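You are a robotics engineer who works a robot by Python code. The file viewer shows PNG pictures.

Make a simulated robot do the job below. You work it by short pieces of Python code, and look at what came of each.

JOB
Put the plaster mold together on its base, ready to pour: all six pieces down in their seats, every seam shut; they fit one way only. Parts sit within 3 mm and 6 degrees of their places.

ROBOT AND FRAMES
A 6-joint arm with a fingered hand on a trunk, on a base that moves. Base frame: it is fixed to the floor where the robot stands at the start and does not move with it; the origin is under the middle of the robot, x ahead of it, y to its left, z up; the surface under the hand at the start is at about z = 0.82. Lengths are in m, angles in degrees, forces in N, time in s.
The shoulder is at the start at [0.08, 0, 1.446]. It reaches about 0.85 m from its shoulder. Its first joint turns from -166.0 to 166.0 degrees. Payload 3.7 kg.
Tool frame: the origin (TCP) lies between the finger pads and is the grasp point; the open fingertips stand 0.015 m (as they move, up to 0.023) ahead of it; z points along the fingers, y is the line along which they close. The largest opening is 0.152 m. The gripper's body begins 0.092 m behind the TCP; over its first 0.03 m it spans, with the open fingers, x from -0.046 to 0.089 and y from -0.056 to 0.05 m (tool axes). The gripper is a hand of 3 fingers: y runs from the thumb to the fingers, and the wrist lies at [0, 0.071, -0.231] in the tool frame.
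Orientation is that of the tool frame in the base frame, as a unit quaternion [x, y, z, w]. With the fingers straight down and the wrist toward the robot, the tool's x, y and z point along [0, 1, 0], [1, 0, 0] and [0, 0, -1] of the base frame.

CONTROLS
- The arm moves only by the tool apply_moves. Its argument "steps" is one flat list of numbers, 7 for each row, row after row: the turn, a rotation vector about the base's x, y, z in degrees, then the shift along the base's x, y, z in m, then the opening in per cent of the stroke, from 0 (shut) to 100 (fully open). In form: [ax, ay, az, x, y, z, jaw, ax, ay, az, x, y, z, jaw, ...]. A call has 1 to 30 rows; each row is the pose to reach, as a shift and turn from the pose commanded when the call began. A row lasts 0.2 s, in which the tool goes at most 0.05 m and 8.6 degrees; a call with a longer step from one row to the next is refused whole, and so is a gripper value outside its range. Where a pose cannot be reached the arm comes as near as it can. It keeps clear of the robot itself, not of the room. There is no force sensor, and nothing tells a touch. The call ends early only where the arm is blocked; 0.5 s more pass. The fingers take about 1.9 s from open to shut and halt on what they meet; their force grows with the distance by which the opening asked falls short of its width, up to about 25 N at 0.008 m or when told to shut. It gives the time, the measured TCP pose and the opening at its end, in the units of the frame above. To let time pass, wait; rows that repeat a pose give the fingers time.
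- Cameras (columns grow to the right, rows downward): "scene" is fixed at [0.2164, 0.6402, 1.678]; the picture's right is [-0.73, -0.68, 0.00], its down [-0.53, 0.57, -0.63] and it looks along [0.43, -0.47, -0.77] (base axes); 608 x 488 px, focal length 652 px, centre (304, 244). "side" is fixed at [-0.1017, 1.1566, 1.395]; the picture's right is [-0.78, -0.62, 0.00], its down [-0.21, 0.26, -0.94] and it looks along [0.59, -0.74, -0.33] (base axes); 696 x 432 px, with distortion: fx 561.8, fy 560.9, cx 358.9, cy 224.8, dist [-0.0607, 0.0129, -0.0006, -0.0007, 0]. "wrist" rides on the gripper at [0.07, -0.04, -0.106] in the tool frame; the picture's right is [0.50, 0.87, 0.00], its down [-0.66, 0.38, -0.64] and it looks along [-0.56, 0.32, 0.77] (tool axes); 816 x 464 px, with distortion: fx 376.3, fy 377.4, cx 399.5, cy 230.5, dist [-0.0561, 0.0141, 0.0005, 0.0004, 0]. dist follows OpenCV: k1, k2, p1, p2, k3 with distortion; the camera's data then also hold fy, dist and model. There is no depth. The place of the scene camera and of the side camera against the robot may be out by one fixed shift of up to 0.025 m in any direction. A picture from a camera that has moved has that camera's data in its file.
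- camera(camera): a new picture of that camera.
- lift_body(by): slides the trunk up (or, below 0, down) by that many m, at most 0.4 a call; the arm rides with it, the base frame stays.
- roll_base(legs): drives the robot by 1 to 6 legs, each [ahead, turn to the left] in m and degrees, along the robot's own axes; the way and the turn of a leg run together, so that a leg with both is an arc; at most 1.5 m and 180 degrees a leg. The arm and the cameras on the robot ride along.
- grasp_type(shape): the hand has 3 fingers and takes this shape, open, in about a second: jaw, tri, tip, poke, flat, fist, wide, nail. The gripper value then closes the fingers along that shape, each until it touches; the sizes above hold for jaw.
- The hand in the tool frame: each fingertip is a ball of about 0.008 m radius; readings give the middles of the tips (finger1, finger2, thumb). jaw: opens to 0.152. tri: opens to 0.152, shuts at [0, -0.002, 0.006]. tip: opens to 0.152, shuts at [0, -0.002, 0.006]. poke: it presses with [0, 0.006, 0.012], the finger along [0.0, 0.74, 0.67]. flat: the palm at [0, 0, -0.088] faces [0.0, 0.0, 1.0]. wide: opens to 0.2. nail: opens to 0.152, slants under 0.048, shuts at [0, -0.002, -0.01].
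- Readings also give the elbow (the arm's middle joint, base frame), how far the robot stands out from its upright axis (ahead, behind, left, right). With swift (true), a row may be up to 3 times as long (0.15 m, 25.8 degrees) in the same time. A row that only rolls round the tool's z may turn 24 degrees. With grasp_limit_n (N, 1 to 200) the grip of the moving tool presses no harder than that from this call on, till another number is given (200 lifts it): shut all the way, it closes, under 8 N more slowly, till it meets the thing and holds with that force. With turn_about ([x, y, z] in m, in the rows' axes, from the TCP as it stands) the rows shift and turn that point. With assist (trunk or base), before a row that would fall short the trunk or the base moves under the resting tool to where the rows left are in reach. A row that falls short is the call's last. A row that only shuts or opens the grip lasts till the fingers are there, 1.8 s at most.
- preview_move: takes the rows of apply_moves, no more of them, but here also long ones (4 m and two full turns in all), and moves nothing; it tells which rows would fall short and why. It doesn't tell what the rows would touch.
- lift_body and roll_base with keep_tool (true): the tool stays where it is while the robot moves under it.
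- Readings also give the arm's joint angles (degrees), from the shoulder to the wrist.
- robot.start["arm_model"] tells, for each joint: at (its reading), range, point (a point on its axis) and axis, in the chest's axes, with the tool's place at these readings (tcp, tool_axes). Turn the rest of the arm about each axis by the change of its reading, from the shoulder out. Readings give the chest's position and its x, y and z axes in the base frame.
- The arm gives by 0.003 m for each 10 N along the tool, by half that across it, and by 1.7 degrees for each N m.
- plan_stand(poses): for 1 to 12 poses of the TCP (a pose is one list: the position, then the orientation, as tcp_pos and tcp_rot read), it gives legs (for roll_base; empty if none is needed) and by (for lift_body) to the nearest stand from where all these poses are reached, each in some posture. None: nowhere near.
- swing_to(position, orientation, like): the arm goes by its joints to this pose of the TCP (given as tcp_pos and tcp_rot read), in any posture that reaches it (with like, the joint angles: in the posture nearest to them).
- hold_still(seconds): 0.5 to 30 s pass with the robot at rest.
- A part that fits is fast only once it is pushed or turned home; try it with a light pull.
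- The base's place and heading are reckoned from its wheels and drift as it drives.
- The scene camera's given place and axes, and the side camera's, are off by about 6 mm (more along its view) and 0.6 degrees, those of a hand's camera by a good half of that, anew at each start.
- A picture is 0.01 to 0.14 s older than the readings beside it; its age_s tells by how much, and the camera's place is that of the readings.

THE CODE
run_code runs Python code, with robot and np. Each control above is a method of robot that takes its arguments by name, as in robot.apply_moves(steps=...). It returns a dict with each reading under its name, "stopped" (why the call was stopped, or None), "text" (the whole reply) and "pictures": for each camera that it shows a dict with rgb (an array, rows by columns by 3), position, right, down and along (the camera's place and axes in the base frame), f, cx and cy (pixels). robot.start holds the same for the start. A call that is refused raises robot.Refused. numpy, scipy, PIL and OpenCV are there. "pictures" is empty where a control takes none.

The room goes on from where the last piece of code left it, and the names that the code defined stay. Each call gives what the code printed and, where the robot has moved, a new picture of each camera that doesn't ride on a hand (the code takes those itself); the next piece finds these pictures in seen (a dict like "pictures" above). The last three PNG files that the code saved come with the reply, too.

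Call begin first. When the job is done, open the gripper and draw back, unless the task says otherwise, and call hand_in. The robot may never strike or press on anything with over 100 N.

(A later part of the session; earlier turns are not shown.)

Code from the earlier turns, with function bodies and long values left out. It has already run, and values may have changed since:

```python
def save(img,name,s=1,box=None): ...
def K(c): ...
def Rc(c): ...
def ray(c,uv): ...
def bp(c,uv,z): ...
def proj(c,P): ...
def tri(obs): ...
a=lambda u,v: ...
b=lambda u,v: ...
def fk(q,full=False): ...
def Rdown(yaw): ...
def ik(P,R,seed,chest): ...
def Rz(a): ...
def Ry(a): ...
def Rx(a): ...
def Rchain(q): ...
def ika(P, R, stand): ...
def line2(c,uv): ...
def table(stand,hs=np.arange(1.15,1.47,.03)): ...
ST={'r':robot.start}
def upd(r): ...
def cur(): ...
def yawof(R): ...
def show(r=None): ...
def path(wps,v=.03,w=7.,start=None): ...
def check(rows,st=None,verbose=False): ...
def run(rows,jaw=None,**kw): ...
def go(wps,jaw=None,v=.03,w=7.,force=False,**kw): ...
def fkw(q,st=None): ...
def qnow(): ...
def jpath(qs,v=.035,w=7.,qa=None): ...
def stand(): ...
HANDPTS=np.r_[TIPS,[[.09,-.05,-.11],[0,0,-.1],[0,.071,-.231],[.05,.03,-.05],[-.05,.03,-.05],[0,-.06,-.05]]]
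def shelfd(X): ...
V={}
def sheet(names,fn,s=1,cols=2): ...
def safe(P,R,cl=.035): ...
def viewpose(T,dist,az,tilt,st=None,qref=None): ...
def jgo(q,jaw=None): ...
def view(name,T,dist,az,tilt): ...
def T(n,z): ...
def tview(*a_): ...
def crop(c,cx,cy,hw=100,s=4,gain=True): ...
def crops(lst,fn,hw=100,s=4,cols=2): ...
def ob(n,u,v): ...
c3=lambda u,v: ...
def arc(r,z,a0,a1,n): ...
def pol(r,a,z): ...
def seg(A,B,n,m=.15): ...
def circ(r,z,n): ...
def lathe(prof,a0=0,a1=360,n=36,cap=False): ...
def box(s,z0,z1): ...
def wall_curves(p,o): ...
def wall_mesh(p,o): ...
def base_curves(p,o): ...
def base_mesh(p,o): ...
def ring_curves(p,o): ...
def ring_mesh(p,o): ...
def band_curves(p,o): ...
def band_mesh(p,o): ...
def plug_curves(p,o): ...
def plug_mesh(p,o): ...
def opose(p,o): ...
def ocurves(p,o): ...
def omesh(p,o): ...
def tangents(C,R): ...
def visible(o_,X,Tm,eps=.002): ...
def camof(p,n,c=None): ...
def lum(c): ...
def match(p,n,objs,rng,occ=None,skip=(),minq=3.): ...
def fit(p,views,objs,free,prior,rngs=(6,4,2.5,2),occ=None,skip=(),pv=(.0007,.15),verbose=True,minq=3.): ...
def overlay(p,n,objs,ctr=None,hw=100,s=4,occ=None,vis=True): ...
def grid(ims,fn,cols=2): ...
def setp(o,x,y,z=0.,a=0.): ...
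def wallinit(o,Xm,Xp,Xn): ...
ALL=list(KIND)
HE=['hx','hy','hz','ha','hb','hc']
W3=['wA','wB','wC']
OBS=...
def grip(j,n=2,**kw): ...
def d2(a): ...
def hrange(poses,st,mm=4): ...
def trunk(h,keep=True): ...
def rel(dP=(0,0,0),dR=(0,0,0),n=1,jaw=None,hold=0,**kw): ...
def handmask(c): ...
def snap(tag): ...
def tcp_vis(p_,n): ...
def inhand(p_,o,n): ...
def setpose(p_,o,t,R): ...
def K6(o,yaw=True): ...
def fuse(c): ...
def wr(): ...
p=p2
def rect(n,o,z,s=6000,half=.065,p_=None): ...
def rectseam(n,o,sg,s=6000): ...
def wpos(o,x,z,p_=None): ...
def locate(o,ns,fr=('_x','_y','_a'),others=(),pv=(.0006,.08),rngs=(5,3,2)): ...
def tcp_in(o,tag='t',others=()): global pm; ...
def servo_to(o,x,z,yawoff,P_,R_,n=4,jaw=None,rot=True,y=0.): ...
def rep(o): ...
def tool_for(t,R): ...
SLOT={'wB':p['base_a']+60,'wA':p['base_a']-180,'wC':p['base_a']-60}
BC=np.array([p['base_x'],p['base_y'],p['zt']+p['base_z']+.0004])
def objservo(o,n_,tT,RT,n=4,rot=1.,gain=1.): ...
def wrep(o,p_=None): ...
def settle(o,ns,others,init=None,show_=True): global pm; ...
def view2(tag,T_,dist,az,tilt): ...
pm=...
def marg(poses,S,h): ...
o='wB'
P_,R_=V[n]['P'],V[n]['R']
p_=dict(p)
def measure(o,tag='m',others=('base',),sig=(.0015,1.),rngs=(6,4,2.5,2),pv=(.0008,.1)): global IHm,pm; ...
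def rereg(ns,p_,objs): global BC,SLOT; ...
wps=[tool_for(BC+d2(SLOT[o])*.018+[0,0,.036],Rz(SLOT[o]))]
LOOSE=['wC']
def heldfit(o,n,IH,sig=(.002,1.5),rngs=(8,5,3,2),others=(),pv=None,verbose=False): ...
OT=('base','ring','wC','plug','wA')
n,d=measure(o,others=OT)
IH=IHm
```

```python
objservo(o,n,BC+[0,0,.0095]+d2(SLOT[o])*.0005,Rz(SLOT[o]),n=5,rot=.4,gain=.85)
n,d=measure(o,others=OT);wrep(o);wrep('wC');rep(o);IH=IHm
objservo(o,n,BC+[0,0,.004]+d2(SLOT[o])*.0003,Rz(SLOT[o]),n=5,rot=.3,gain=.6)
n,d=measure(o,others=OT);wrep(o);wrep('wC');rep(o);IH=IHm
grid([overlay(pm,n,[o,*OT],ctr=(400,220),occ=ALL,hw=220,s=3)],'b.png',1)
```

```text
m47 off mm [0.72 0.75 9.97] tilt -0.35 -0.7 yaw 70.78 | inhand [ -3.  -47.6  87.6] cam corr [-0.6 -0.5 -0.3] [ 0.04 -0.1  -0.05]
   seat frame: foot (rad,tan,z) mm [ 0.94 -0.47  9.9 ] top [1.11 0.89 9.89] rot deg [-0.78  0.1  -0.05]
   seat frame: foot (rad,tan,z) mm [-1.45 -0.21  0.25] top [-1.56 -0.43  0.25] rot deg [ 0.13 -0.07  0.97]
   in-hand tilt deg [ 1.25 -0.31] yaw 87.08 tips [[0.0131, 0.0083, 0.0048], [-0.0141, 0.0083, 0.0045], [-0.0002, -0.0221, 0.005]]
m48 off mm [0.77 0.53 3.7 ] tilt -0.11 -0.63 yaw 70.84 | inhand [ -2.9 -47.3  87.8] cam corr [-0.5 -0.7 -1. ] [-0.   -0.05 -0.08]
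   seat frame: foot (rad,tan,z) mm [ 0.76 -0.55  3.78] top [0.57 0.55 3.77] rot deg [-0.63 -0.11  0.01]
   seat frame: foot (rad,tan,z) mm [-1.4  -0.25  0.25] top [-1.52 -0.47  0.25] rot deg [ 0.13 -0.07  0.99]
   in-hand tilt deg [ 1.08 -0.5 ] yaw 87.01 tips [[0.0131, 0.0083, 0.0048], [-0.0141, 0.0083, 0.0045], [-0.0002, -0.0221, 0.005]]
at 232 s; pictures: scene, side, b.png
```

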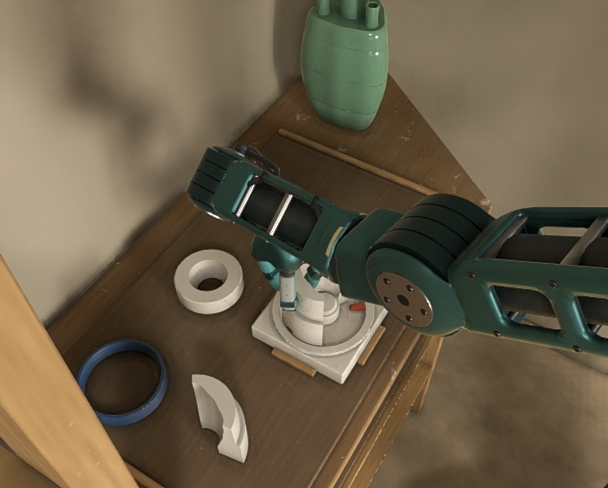

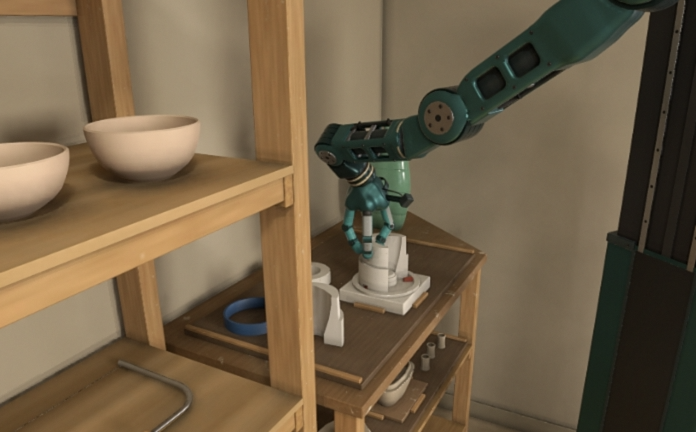

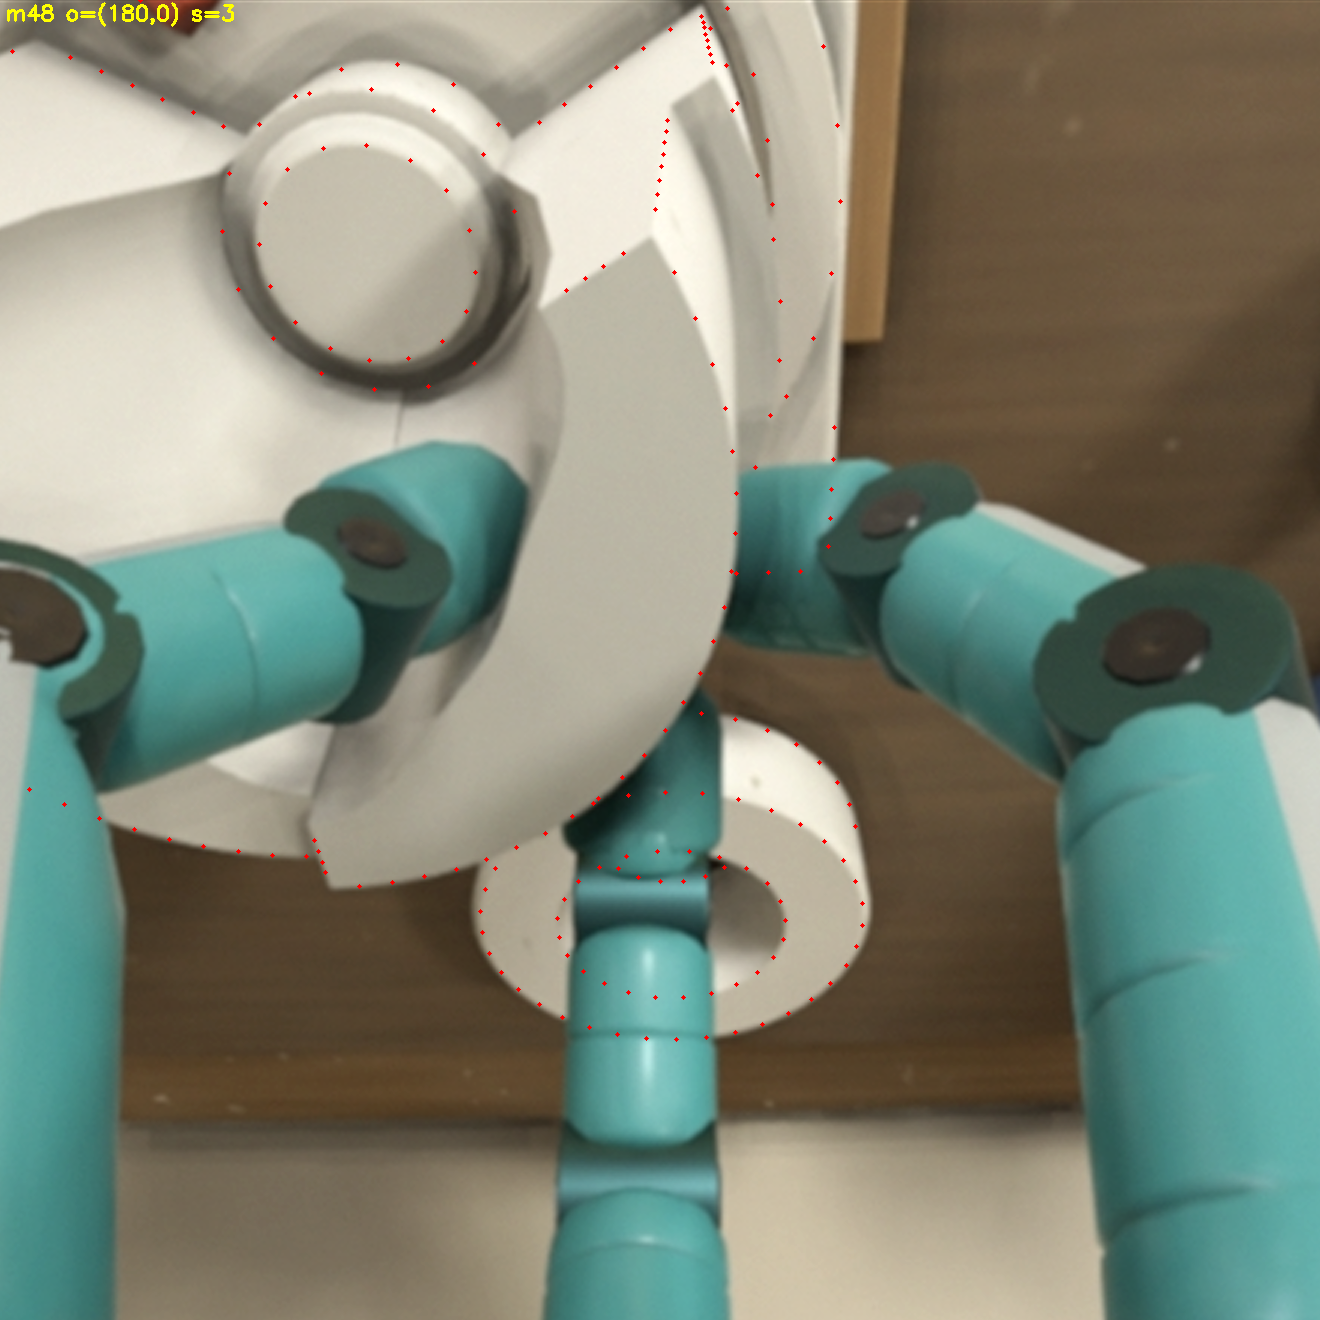

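```python
objservo(o,n,BC+[0,0,-.001]+d2(SLOT[o])*.0003,Rz(SLOT[o]),n=5,rot=.3,gain=.4)
n,d=measure(o,others=OT);q_=wrep(o);wrep('wC');rep(o);IH=IHm
assert q_[2]<.0012
rel((0,0,-.0005),n=1,hold=1)
grip(0,n=3,grasp_limit_n=4);print(ST['r']['fingertips'])
n,d=measure(o,others=OT);q_=wrep(o);rep(o);IH=IHm
grip(32,n=4);print(ST['r']['fingertips'])
n,d=measure(o,'a',others=OT,sig=(.003,3));wrep(o);wrep('wC');na=n;pa=pm
rel((0,0,.04),n=7,hold=1);nb=snap('a');show()
p_=dict(p);setpose(p_,o,*opose(pa,o))
pm=fit(p_,[na,nb],[o,*OT],K6(o)+['wC_x','wC_y','wC_a'],{},rngs=(5,3,2),occ=ALL,pv=(.001,.1),verbose=False);wrep(o);wrep('wC')
grid([overlay(pm,nb,[o,*OT],ctr=(400,220),occ=ALL,hw=220,s=3)],'b.png',1)
```

```text
m49 off mm [-0.41  0.27  0.05] tilt -0.27 -0.25 yaw 71.0 | inhand [ -2.9 -47.   88. ] cam corr [ 0.5 -0.4 -0.5] [-0.03 -0.08 -0.03]
   seat frame: foot (rad,tan,z) mm [ 0.12  0.6  -0.07] top [ 0.42  1.16 -0.07] rot deg [-0.32  0.17  0.17]
   seat frame: foot (rad,tan,z) mm [-1.25 -0.39  0.25] top [-1.37 -0.61  0.25] rot deg [ 0.13 -0.07  0.84]
   in-hand tilt deg [ 1.02 -0.61] yaw 86.83 tips [[0.0131, 0.0083, 0.0048], [-0.0141, 0.0083, 0.0045], [-0.0002, -0.0221, 0.005]]
[[0.0149, 0.0089, 0.0053], [-0.0146, 0.0091, 0.0051], [-0.0004, -0.0234, 0.0059]]
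m50 off mm [-0.43  0.52 -0.02] tilt -0.22 -0.27 yaw 70.94 | inhand [ -2.9 -46.8  88. ] cam corr [ 0.5 -0.3 -0.5] [-0.02 -0.09 -0.1 ]
   seat frame: foot (rad,tan,z) mm [ 0.35  0.65 -0.11] top [ 0.55  1.22 -0.11] rot deg [-0.32  0.12  0.11]
   in-hand tilt deg [ 0.96 -0.77] yaw 86.95 tips [[0.0149, 0.0089, 0.0053], [-0.0146, 0.0091, 0.0051], [-0.0004, -0.0234, 0.0059]]
[[0.0282, 0.0156, 0.0062], [-0.0285, 0.0167, 0.0063], [-0.0004, -0.0317, 0.0048]]
a51 off mm [-0.48  0.46 -0.13] tilt -0.1 -0.23 yaw 70.77 | inhand [ -3.  -46.8  86.4] cam corr [-0.8 -0.1 -1.3] [-0.02 -0.07  0.07]
   seat frame: foot (rad,tan,z) mm [ 0.28  0.56 -0.14] top [ 0.31  1.   -0.14] rot deg [-0.25  0.02 -0.06]
   seat frame: foot (rad,tan,z) mm [-1.31 -0.31  0.25] top [-1.43 -0.53  0.25] rot deg [ 0.13 -0.07  1.01]
t 239.3 P [0.572  0.2852 0.9871] yaw 67.9 z [-0.0247 -0.0013 -0.9997] gap 0.0485 q [65.0, 44.0, 0.0, 45.6, -38.0, -105.0, -73.0] h 1.475 st [0.0474, 0.2754, 65.5] stopped None
   seat frame: foot (rad,tan,z) mm [ 0.3   0.53 -0.13] top [ 0.29  1.02 -0.13] rot deg [-0.28 -0.01 -0.12]
   seat frame: foot (rad,tan,z) mm [-1.45 -0.22  0.25] top [-1.56 -0.45  0.25] rot deg [ 0.13 -0.07  1.14]
at 239 s; pictures: scene, side, b.png
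```

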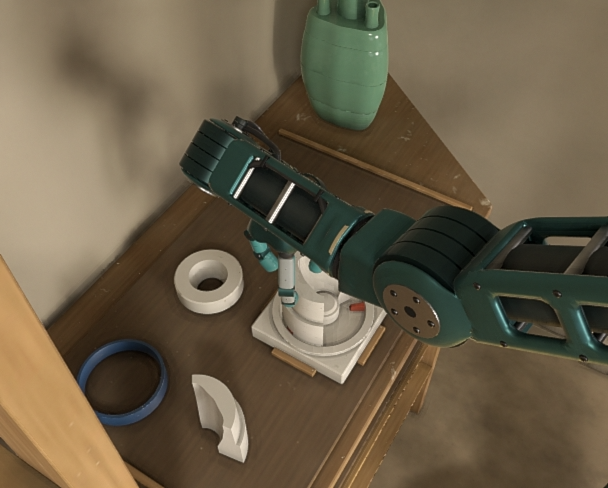

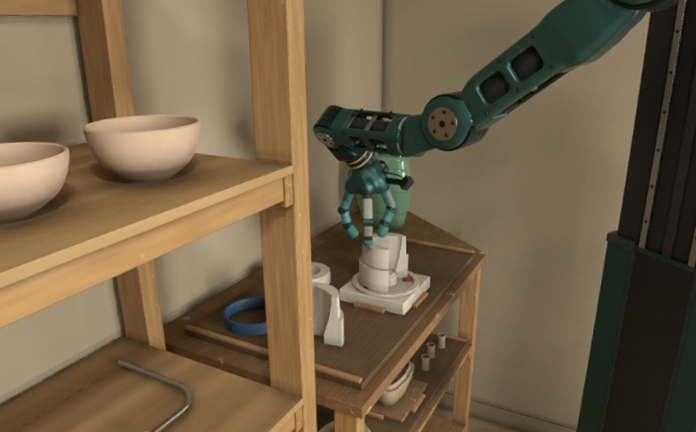

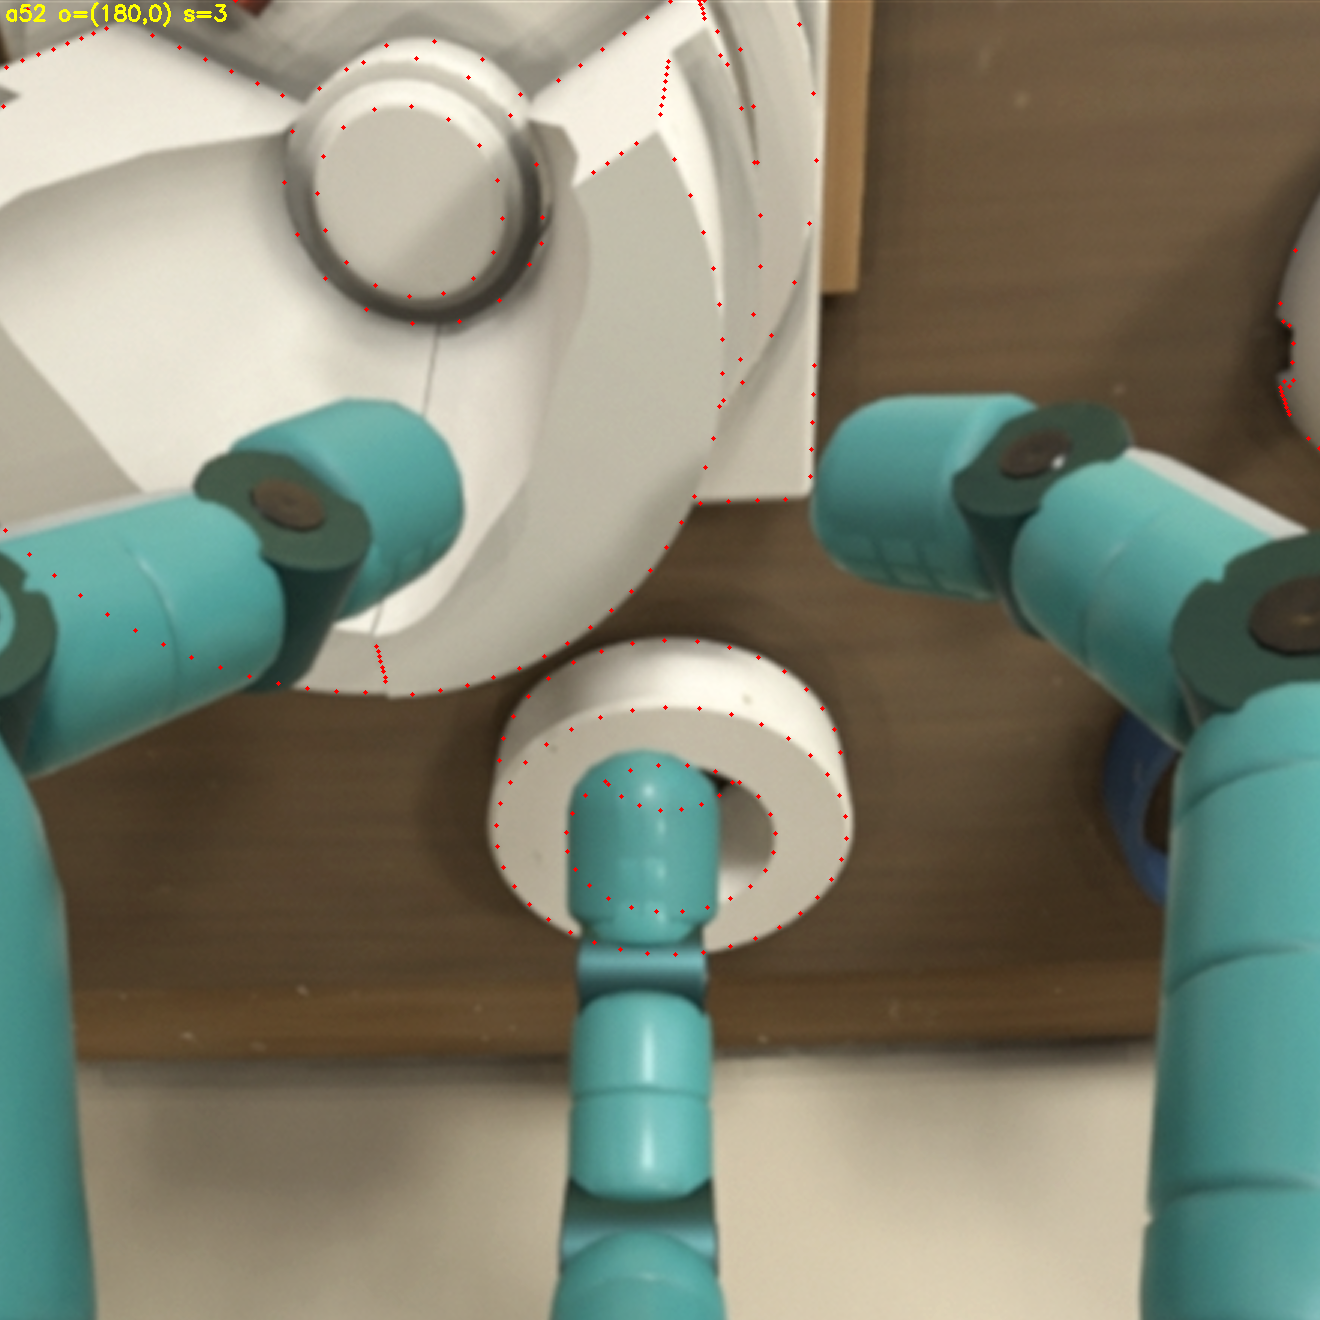

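```python
setpose(p,'wB',*opose(pm,'wB'));setpose(p,'wC',*opose(pm,'wC'));OBS['wB']=(*wpos('wB',.035,0)[:2],.055,.961)
rel((0,0,.025),n=2);grip(100,grasp_limit_n=18)
ns=[]
for az,tilt in ((10,35),(-30,15)):
    try: ns.append(view2('v',BC+[0,0,.04],.28,az,tilt))
    except Exception as e: print(e)
ns=[x for x in ns if x]
rereg(ns,p,['base','ring'])
pm=fit(p,ns+[nb],['wB','wC','plug','base','ring'],K6('wC')+K6('wB'),{},rngs=(4,3,2),occ=ALL,pv=(.0007,.08),verbose=False);wrep('wB');wrep('wC')
grid([overlay(pm,n,['base','wB','wC','plug'],ctr=BC+[0,0,.04],occ=ALL,hw=133.4,s=3)[:800,:800] for n in ns],'a.png',2)
```

```text
v53 [65.2, 13.8, 0.0, 103.2, -52.2, -100.2, -105.8]
v54 [54.1, 34.3, 0.0, 63.2, -69.0, -102.3, -109.4]
rereg [ 0.16  0.38 -0.63] 0.07
   seat frame: foot (rad,tan,z) mm [0.44 0.73 0.17] top [0.29 0.98 0.17] rot deg [-0.14 -0.09 -0.11]
   seat frame: foot (rad,tan,z) mm [-1.13 -0.13 -0.13] top [-1.   -0.47 -0.13] rot deg [0.2  0.07 0.96]
at 245 s; pictures: scene, side, a.png
```

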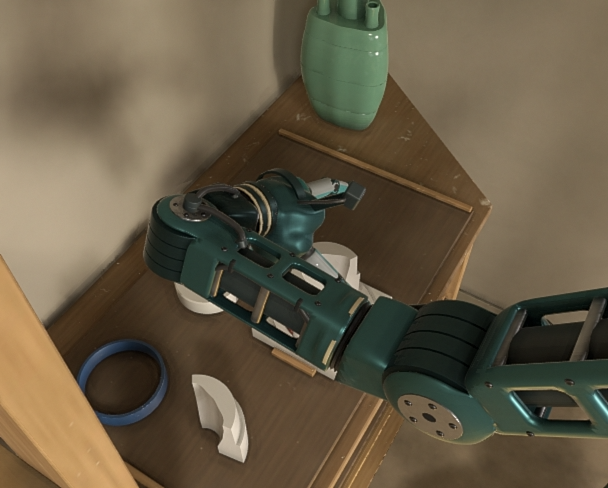

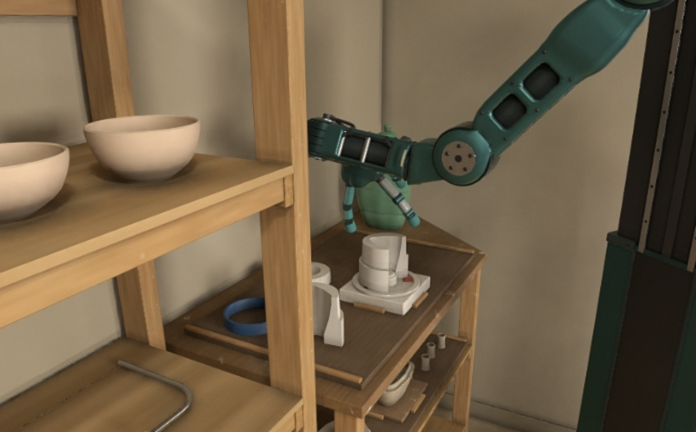

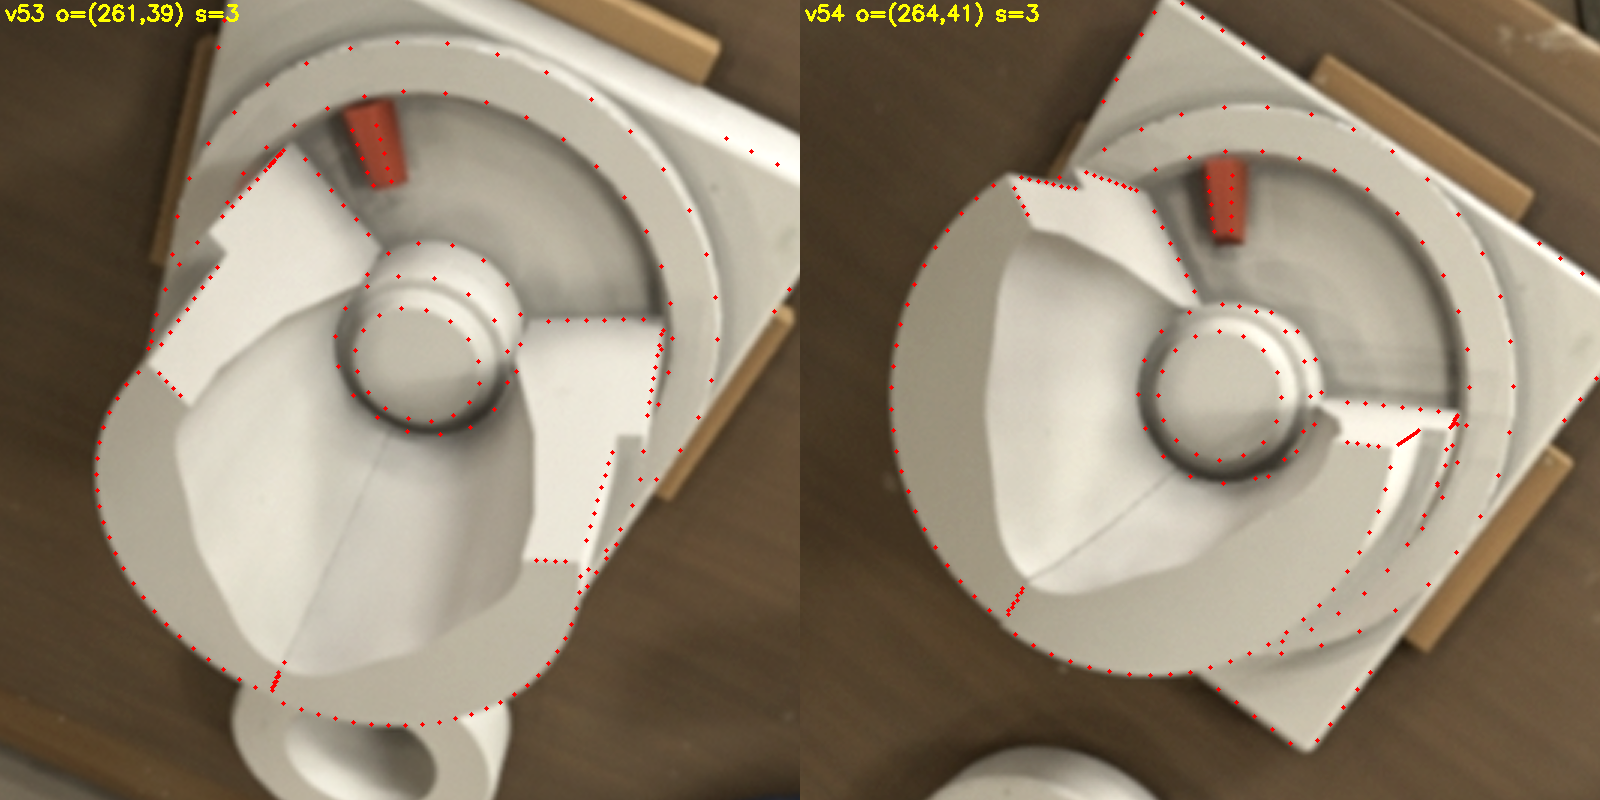

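```python
setpose(p,'wB',*opose(pm,'wB'));setpose(p,'wC',*opose(pm,'wC'))
o='wA';OT=('base','ring','band')
qA=ika(wpos(o,.046,.19),Rdown(p[o+'_a']),stand())[0][0];print(qA)
grip(33)
qs=[(68,32,0,80,-45,-100,-80),(70,32,0,82,0,-105,0),(66,28,0,88,30,-103,70),qA]
rows=jpath(qs)
for P,R in rows[::4]: print(P,R[:,2],round(yawof(R)),safe(P,R,.04),round(shelfd(P+HANDPTS@R.T).min(),3))
print(check(rows),all(safe(P,R,.04) for P,R in rows))
```

```text
[ 61.6579  27.6735   0.      84.3209  38.8884 -97.8391 115.0848]
[0.5421 0.2659 1.0398] [-0.1161 -0.4239 -0.8982] 100 True 0.193
[0.5781 0.2491 1.039 ] [ 0.1361 -0.2227 -0.9653] 82 True 0.25
[0.6152 0.2415 1.0535] [ 0.4079 -0.0785 -0.9096] 69 True 0.291
[0.6477 0.2704 1.059 ] [ 0.6083  0.0069 -0.7937] 53 True 0.283
[0.6666 0.2884 1.0682] [ 0.7246 -0.001  -0.6892] 31 True 0.261
[0.6707 0.3002 1.0726] [ 0.7523 -0.0603 -0.6561] -5 True 0.222
[0.66   0.3232 1.0683] [ 0.7102 -0.149  -0.688 ] -40 True 0.186
[0.6312 0.3558 1.0562] [ 0.5721 -0.1637 -0.8037] -64 True 0.167
[0.5926 0.393  1.039 ] [ 0.3491 -0.1214 -0.9292] -80 True 0.151
[0.5502 0.4341 1.0242] [ 0.0725 -0.0348 -0.9968] -97 True 0.105
(np.float64(10.0), np.float64(1.188)) True
at 248 s; pictures: scene, side
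```

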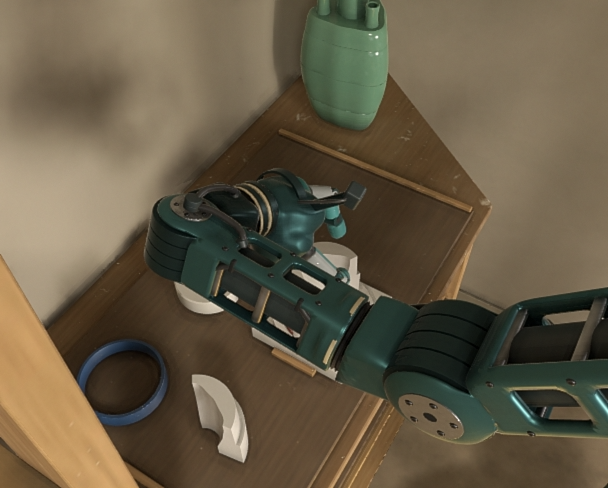

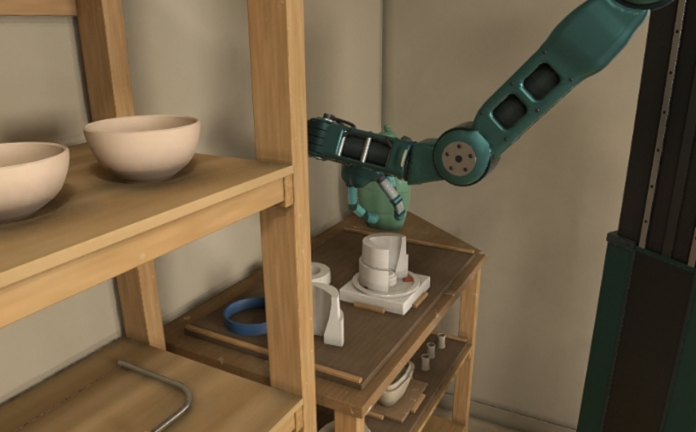

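```python
run(rows);show()
go([(wpos(o,.046,.122),Rdown(p[o+'_a']))],v=.015);show()
LOOSE=['wB','wC']
n,P_,R_=tcp_in(o,others=OT)
servo_to(o,.0458,.086,0,P_,R_,n=6,rot=False)
n,P_,R_=tcp_in(o,others=OT)
grid([overlay(pm,n,[o,*OT],ctr=(400,220),occ=ALL,hw=220,s=3)],'b.png',1)
```

```text
t 256.2 P [0.538  0.4472 1.0223] yaw -101.0 z [-0.0062 -0.0014 -1.    ] gap 0.0497 q [61.5, 27.7, 0.0, 84.1, 38.9, -97.7, 115.4] h 1.4736 st [0.0474, 0.2754, 65.5] stopped None
t 257.7 P [0.5383 0.4462 0.9532] yaw -100.4 z [ 0.0005  0.006  -1.    ] gap 0.0497 q [61.9, 26.0, 0.0, 71.8, 39.0, -87.2, 105.6] h 1.4736 st [0.0474, 0.2754, 65.5] stopped None
t55 tcp in wA [ 46.5   0.6 121. ] yaw rel 0.48 z [ 0.0004  0.0054 -1.    ] corr [ 0.5 -0.7  0.2]
t56 tcp in wA [46.8  1.3 86.5] yaw rel 0.51 z [ 0.0001  0.0053 -1.    ] corr [0.  0.1 0.3]
at 259 s; pictures: scene, side, b.png
```

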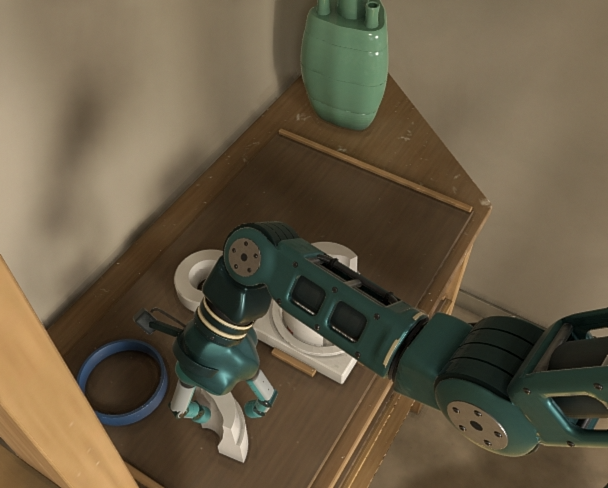

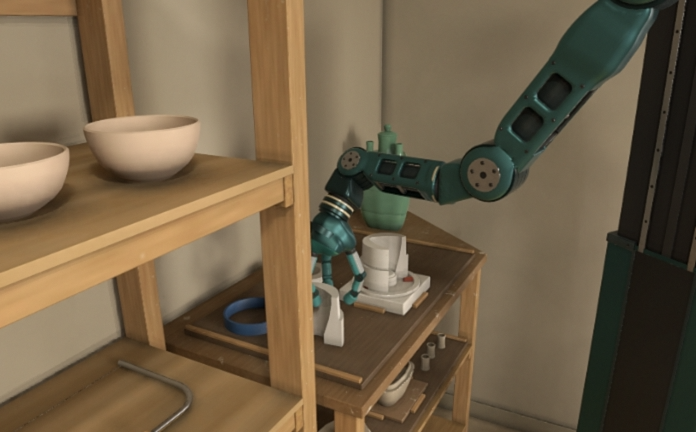

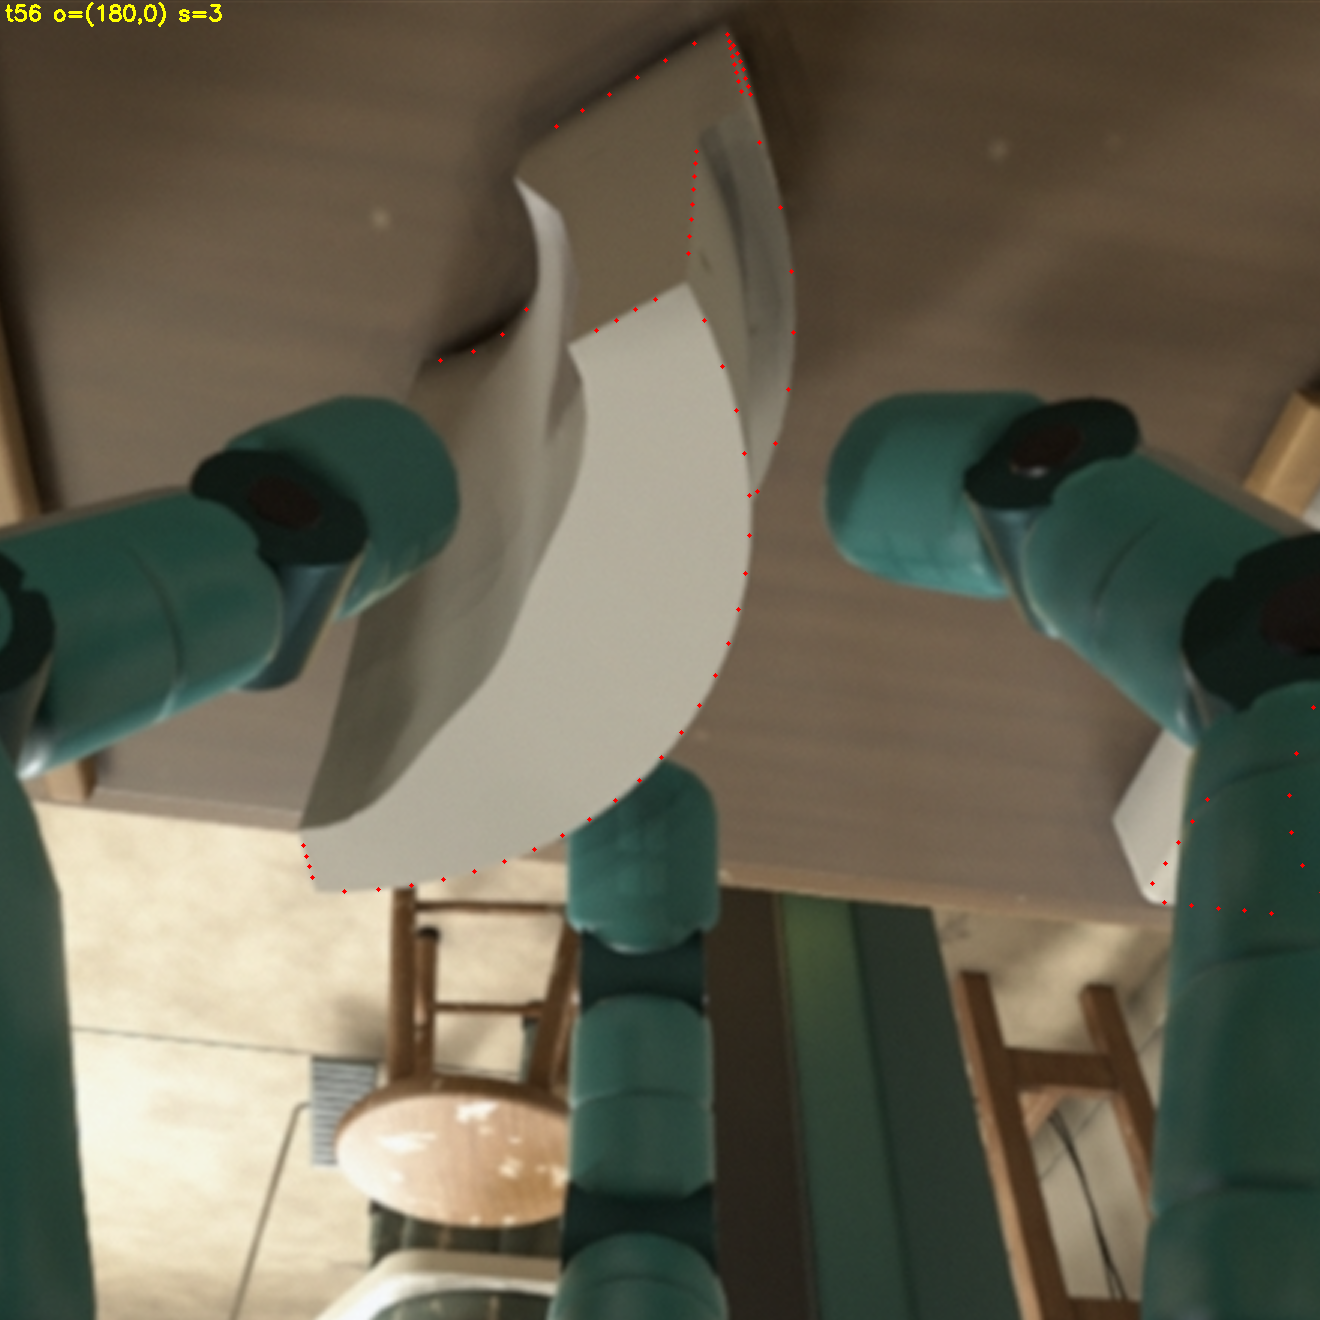

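```python
servo_to(o,.0461,.0863,0,P_,R_,n=2,rot=False,y=.0004)
n,P_,R_=tcp_in(o,others=OT)
IH=inhand(pm,o,n)
grip(24,n=2);print(ST['r']['fingertips'])
r=grip(0,n=3,grasp_limit_n=20);print(r['finger_gap'],r['fingertips'])
n,d=measure(o,others=OT,sig=(.003,3));rep(o);IH=IHm
rel((0,0,.02),n=6,hold=2)
n,d=measure(o,others=OT,sig=(.003,3));rep(o);IH=IHm
upd(robot.hold_still(seconds=3))
n,d=measure(o,others=OT,sig=(.003,3));rep(o);IH=IHm
grid([overlay(pm,n,[o,*OT],ctr=(400,220),occ=ALL,hw=220,s=3)],'b.png',1)
```

```text
t57 tcp in wA [45.6  0.3 85.5] yaw rel 0.49 z [ 0.0016  0.0059 -1.    ] corr [ 0.5 -0.3 -0.6]
[[0.0233, 0.0125, 0.0059], [-0.0234, 0.0127, 0.0059], [0.0, -0.0268, 0.0078]]
0.027 [[0.0155, 0.0086, 0.0046], [-0.0166, 0.0084, 0.0049], [-0.0002, -0.0221, 0.0058]]
m58 off mm [ -8.8  252.2  -27.05] tilt -0.54 -0.02 yaw -100.85 | inhand [ -0.1 -44.8  85.4] cam corr [ 0.3 -0.1  0.1] [-0.01 -0.04 -0.02]
   in-hand tilt deg [-0.01 -1.03] yaw 90.41 tips [[0.0155, 0.0086, 0.0046], [-0.0166, 0.0084, 0.0049], [-0.0002, -0.0221, 0.0058]]
m59 off mm [ -9.7  251.33  -6.87] tilt -1.71 0.28 yaw -100.63 | inhand [ -0.1 -43.5  86.2] cam corr [ 0.2  0.2 -0.2] [ 0.02 -0.02 -0.02]
   in-hand tilt deg [ 0.03 -2.09] yaw 90.31 tips [[0.0155, 0.0086, 0.0046], [-0.0166, 0.0084, 0.0049], [-0.0002, -0.0221, 0.0058]]
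m60 off mm [-10.05 251.36  -6.95] tilt -1.53 0.56 yaw -100.63 | inhand [ -0.5 -43.6  86.1] cam corr [ 0.1  0.1 -0.3] [ 0.02 -0.03 -0.03]
   in-hand tilt deg [ 0.35 -1.96] yaw 90.3 tips [[0.0155, 0.0086, 0.0046], [-0.0166, 0.0084, 0.0049], [-0.0002, -0.0221, 0.0058]]
at 268 s; pictures: scene, side, b.png
```

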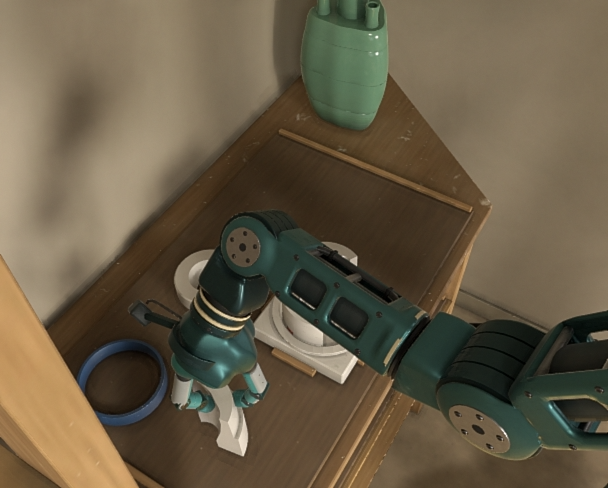

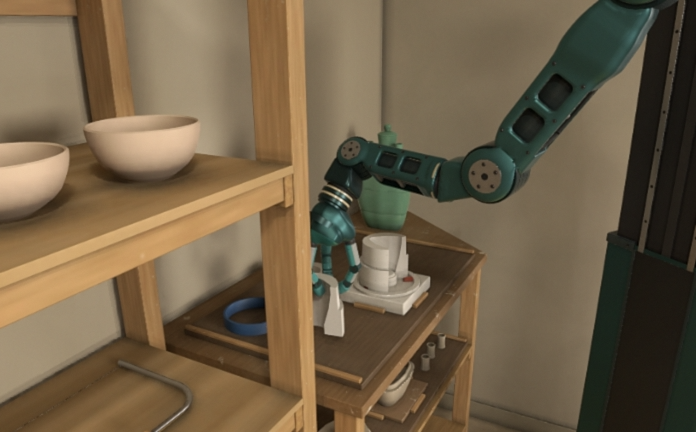

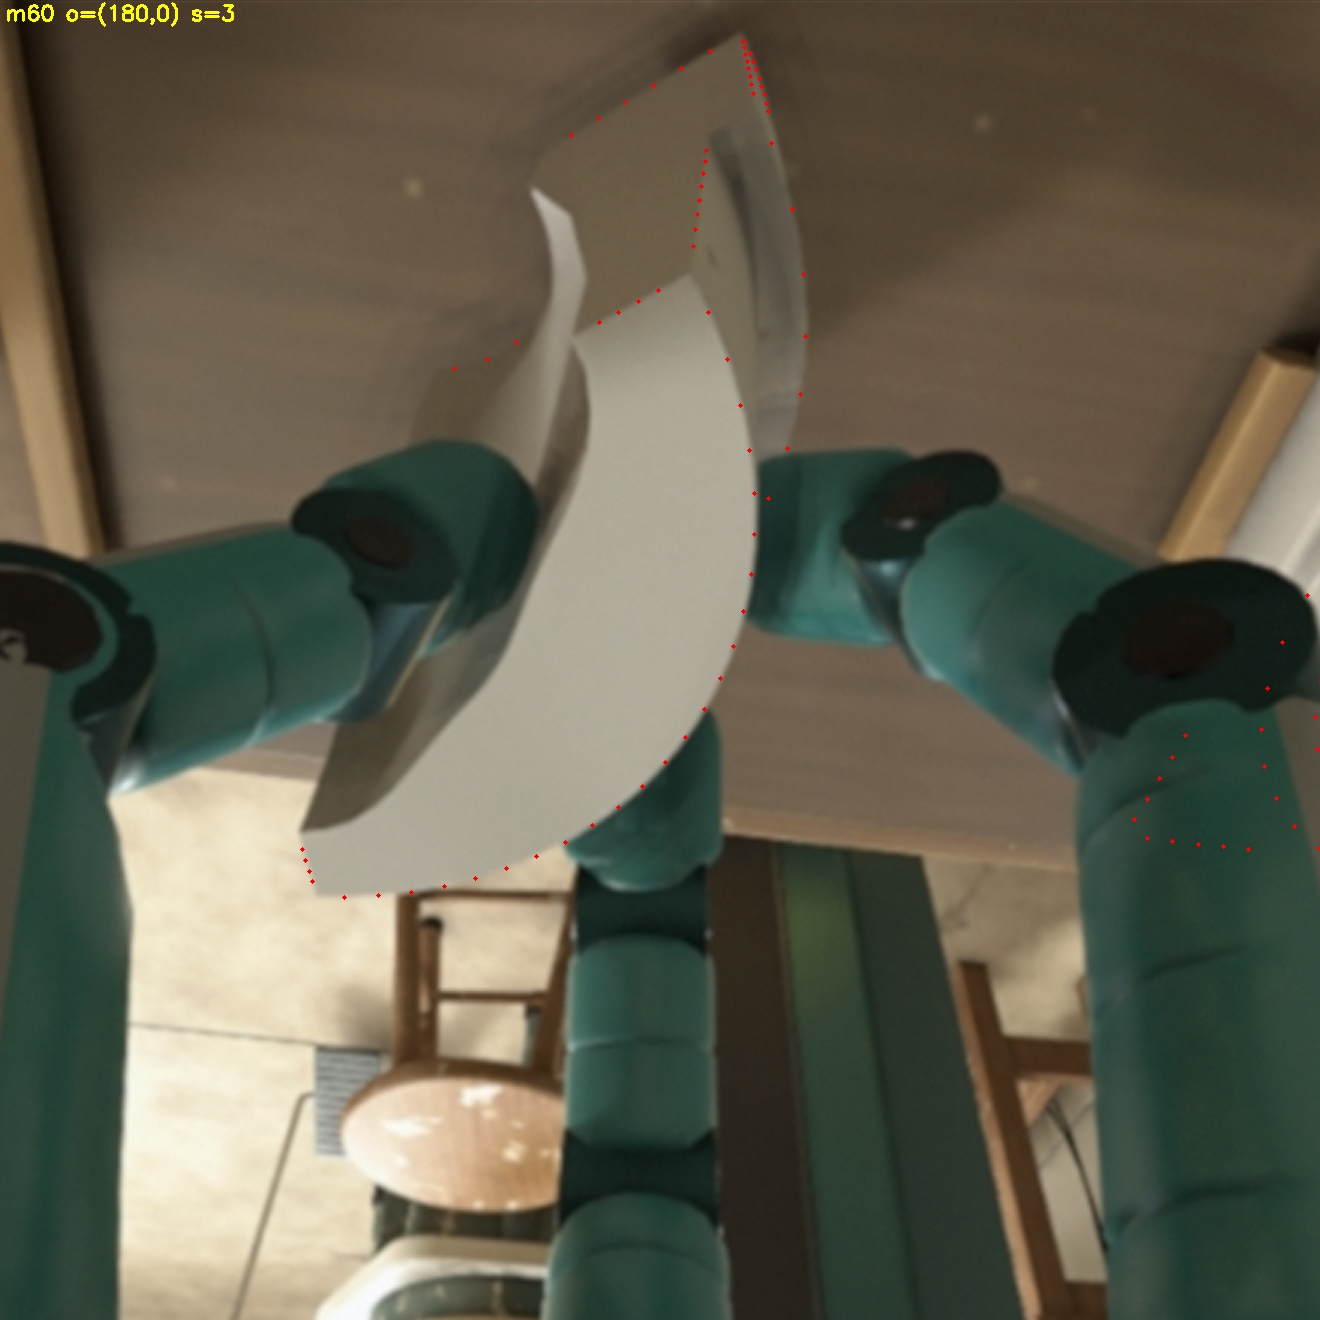

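```python
tA=np.array([p['wA_x'],p['wA_y'],0.]);hov=BC*[1,1,0]+d2(SLOT[o])*.022
wps=[tool_for(tA+[0,0,.98],Rz(-102)),tool_for([.56,.35,.98],Rz(-140)),tool_for(hov+[0,0,.98],Rz(SLOT[o]))]
print(check(path(wps+[tool_for(hov+[0,0,.87],Rz(SLOT[o]))])))
go(wps,v=.015,w=3);show()
OT=('base','wB','wC','plug','ring')
n,d=measure(o,others=OT,sig=(.003,2));rep(o);wrep(o);IH=IHm
objservo(o,n,BC+[0,0,.035]+d2(SLOT[o])*.02,Rz(SLOT[o]),n=10,rot=.7)
n,d=measure(o,others=OT,sig=(.003,2));rep(o);wrep(o);wrep('wB');wrep('wC');IH=IHm
grid([overlay(pm,n,[o,*OT],ctr=(400,220),occ=ALL,hw=220,s=3)],'b.png',1)
```

```text
(np.float64(12.1), np.float64(1.144))
t 275.0 P [0.4888 0.2276 1.0633] yaw -169.1 z [ 0.0359 -0.0037 -0.9994] gap 0.0271 q [87.3, 16.1, 0.0, 112.5, 20.9, -91.1, 154.7] h 1.4743 st [0.0474, 0.2754, 65.5] stopped None
m61 off mm [-21.46  -2.57 119.04] tilt 0.76 -0.45 yaw -169.47 | inhand [ -2.  -44.1  86.1] cam corr [-0.  -0.8  0.2] [-0.05 -0.02  0.01]
   in-hand tilt deg [ 1.28 -1.42] yaw 90.32 tips [[0.0155, 0.0097, 0.0064], [-0.0166, 0.0084, 0.0049], [-0.0002, -0.0221, 0.0058]]
   seat frame: foot (rad,tan,z) mm [ 21.56  -1.64 118.63] top [ 22.58  -0.49 118.62] rot deg [-0.66  0.58 -0.24]
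m62 off mm [-19.73  -4.85  34.64] tilt 0.65 -0.19 yaw -169.47 | inhand [ -2.2 -44.5  85.8] cam corr [-0.2 -1.1 -0.7] [-0.07 -0.06 -0.07]
   in-hand tilt deg [ 1.44 -1.15] yaw 90.25 tips [[0.0155, 0.0097, 0.0064], [-0.0166, 0.0084, 0.0049], [-0.0002, -0.0221, 0.0058]]
   seat frame: foot (rad,tan,z) mm [20.29  0.92 34.43] top [20.82  1.97 34.42] rot deg [-0.6   0.3  -0.23]
   seat frame: foot (rad,tan,z) mm [0.24 0.41 0.17] top [0.09 0.65 0.17] rot deg [-0.14 -0.09 -0.23]
   seat frame: foot (rad,tan,z) mm [-1.13 -0.2  -0.13] top [-1.   -0.54 -0.13] rot deg [0.2  0.07 0.75]
at 278 s; pictures: scene, side, b.png
```

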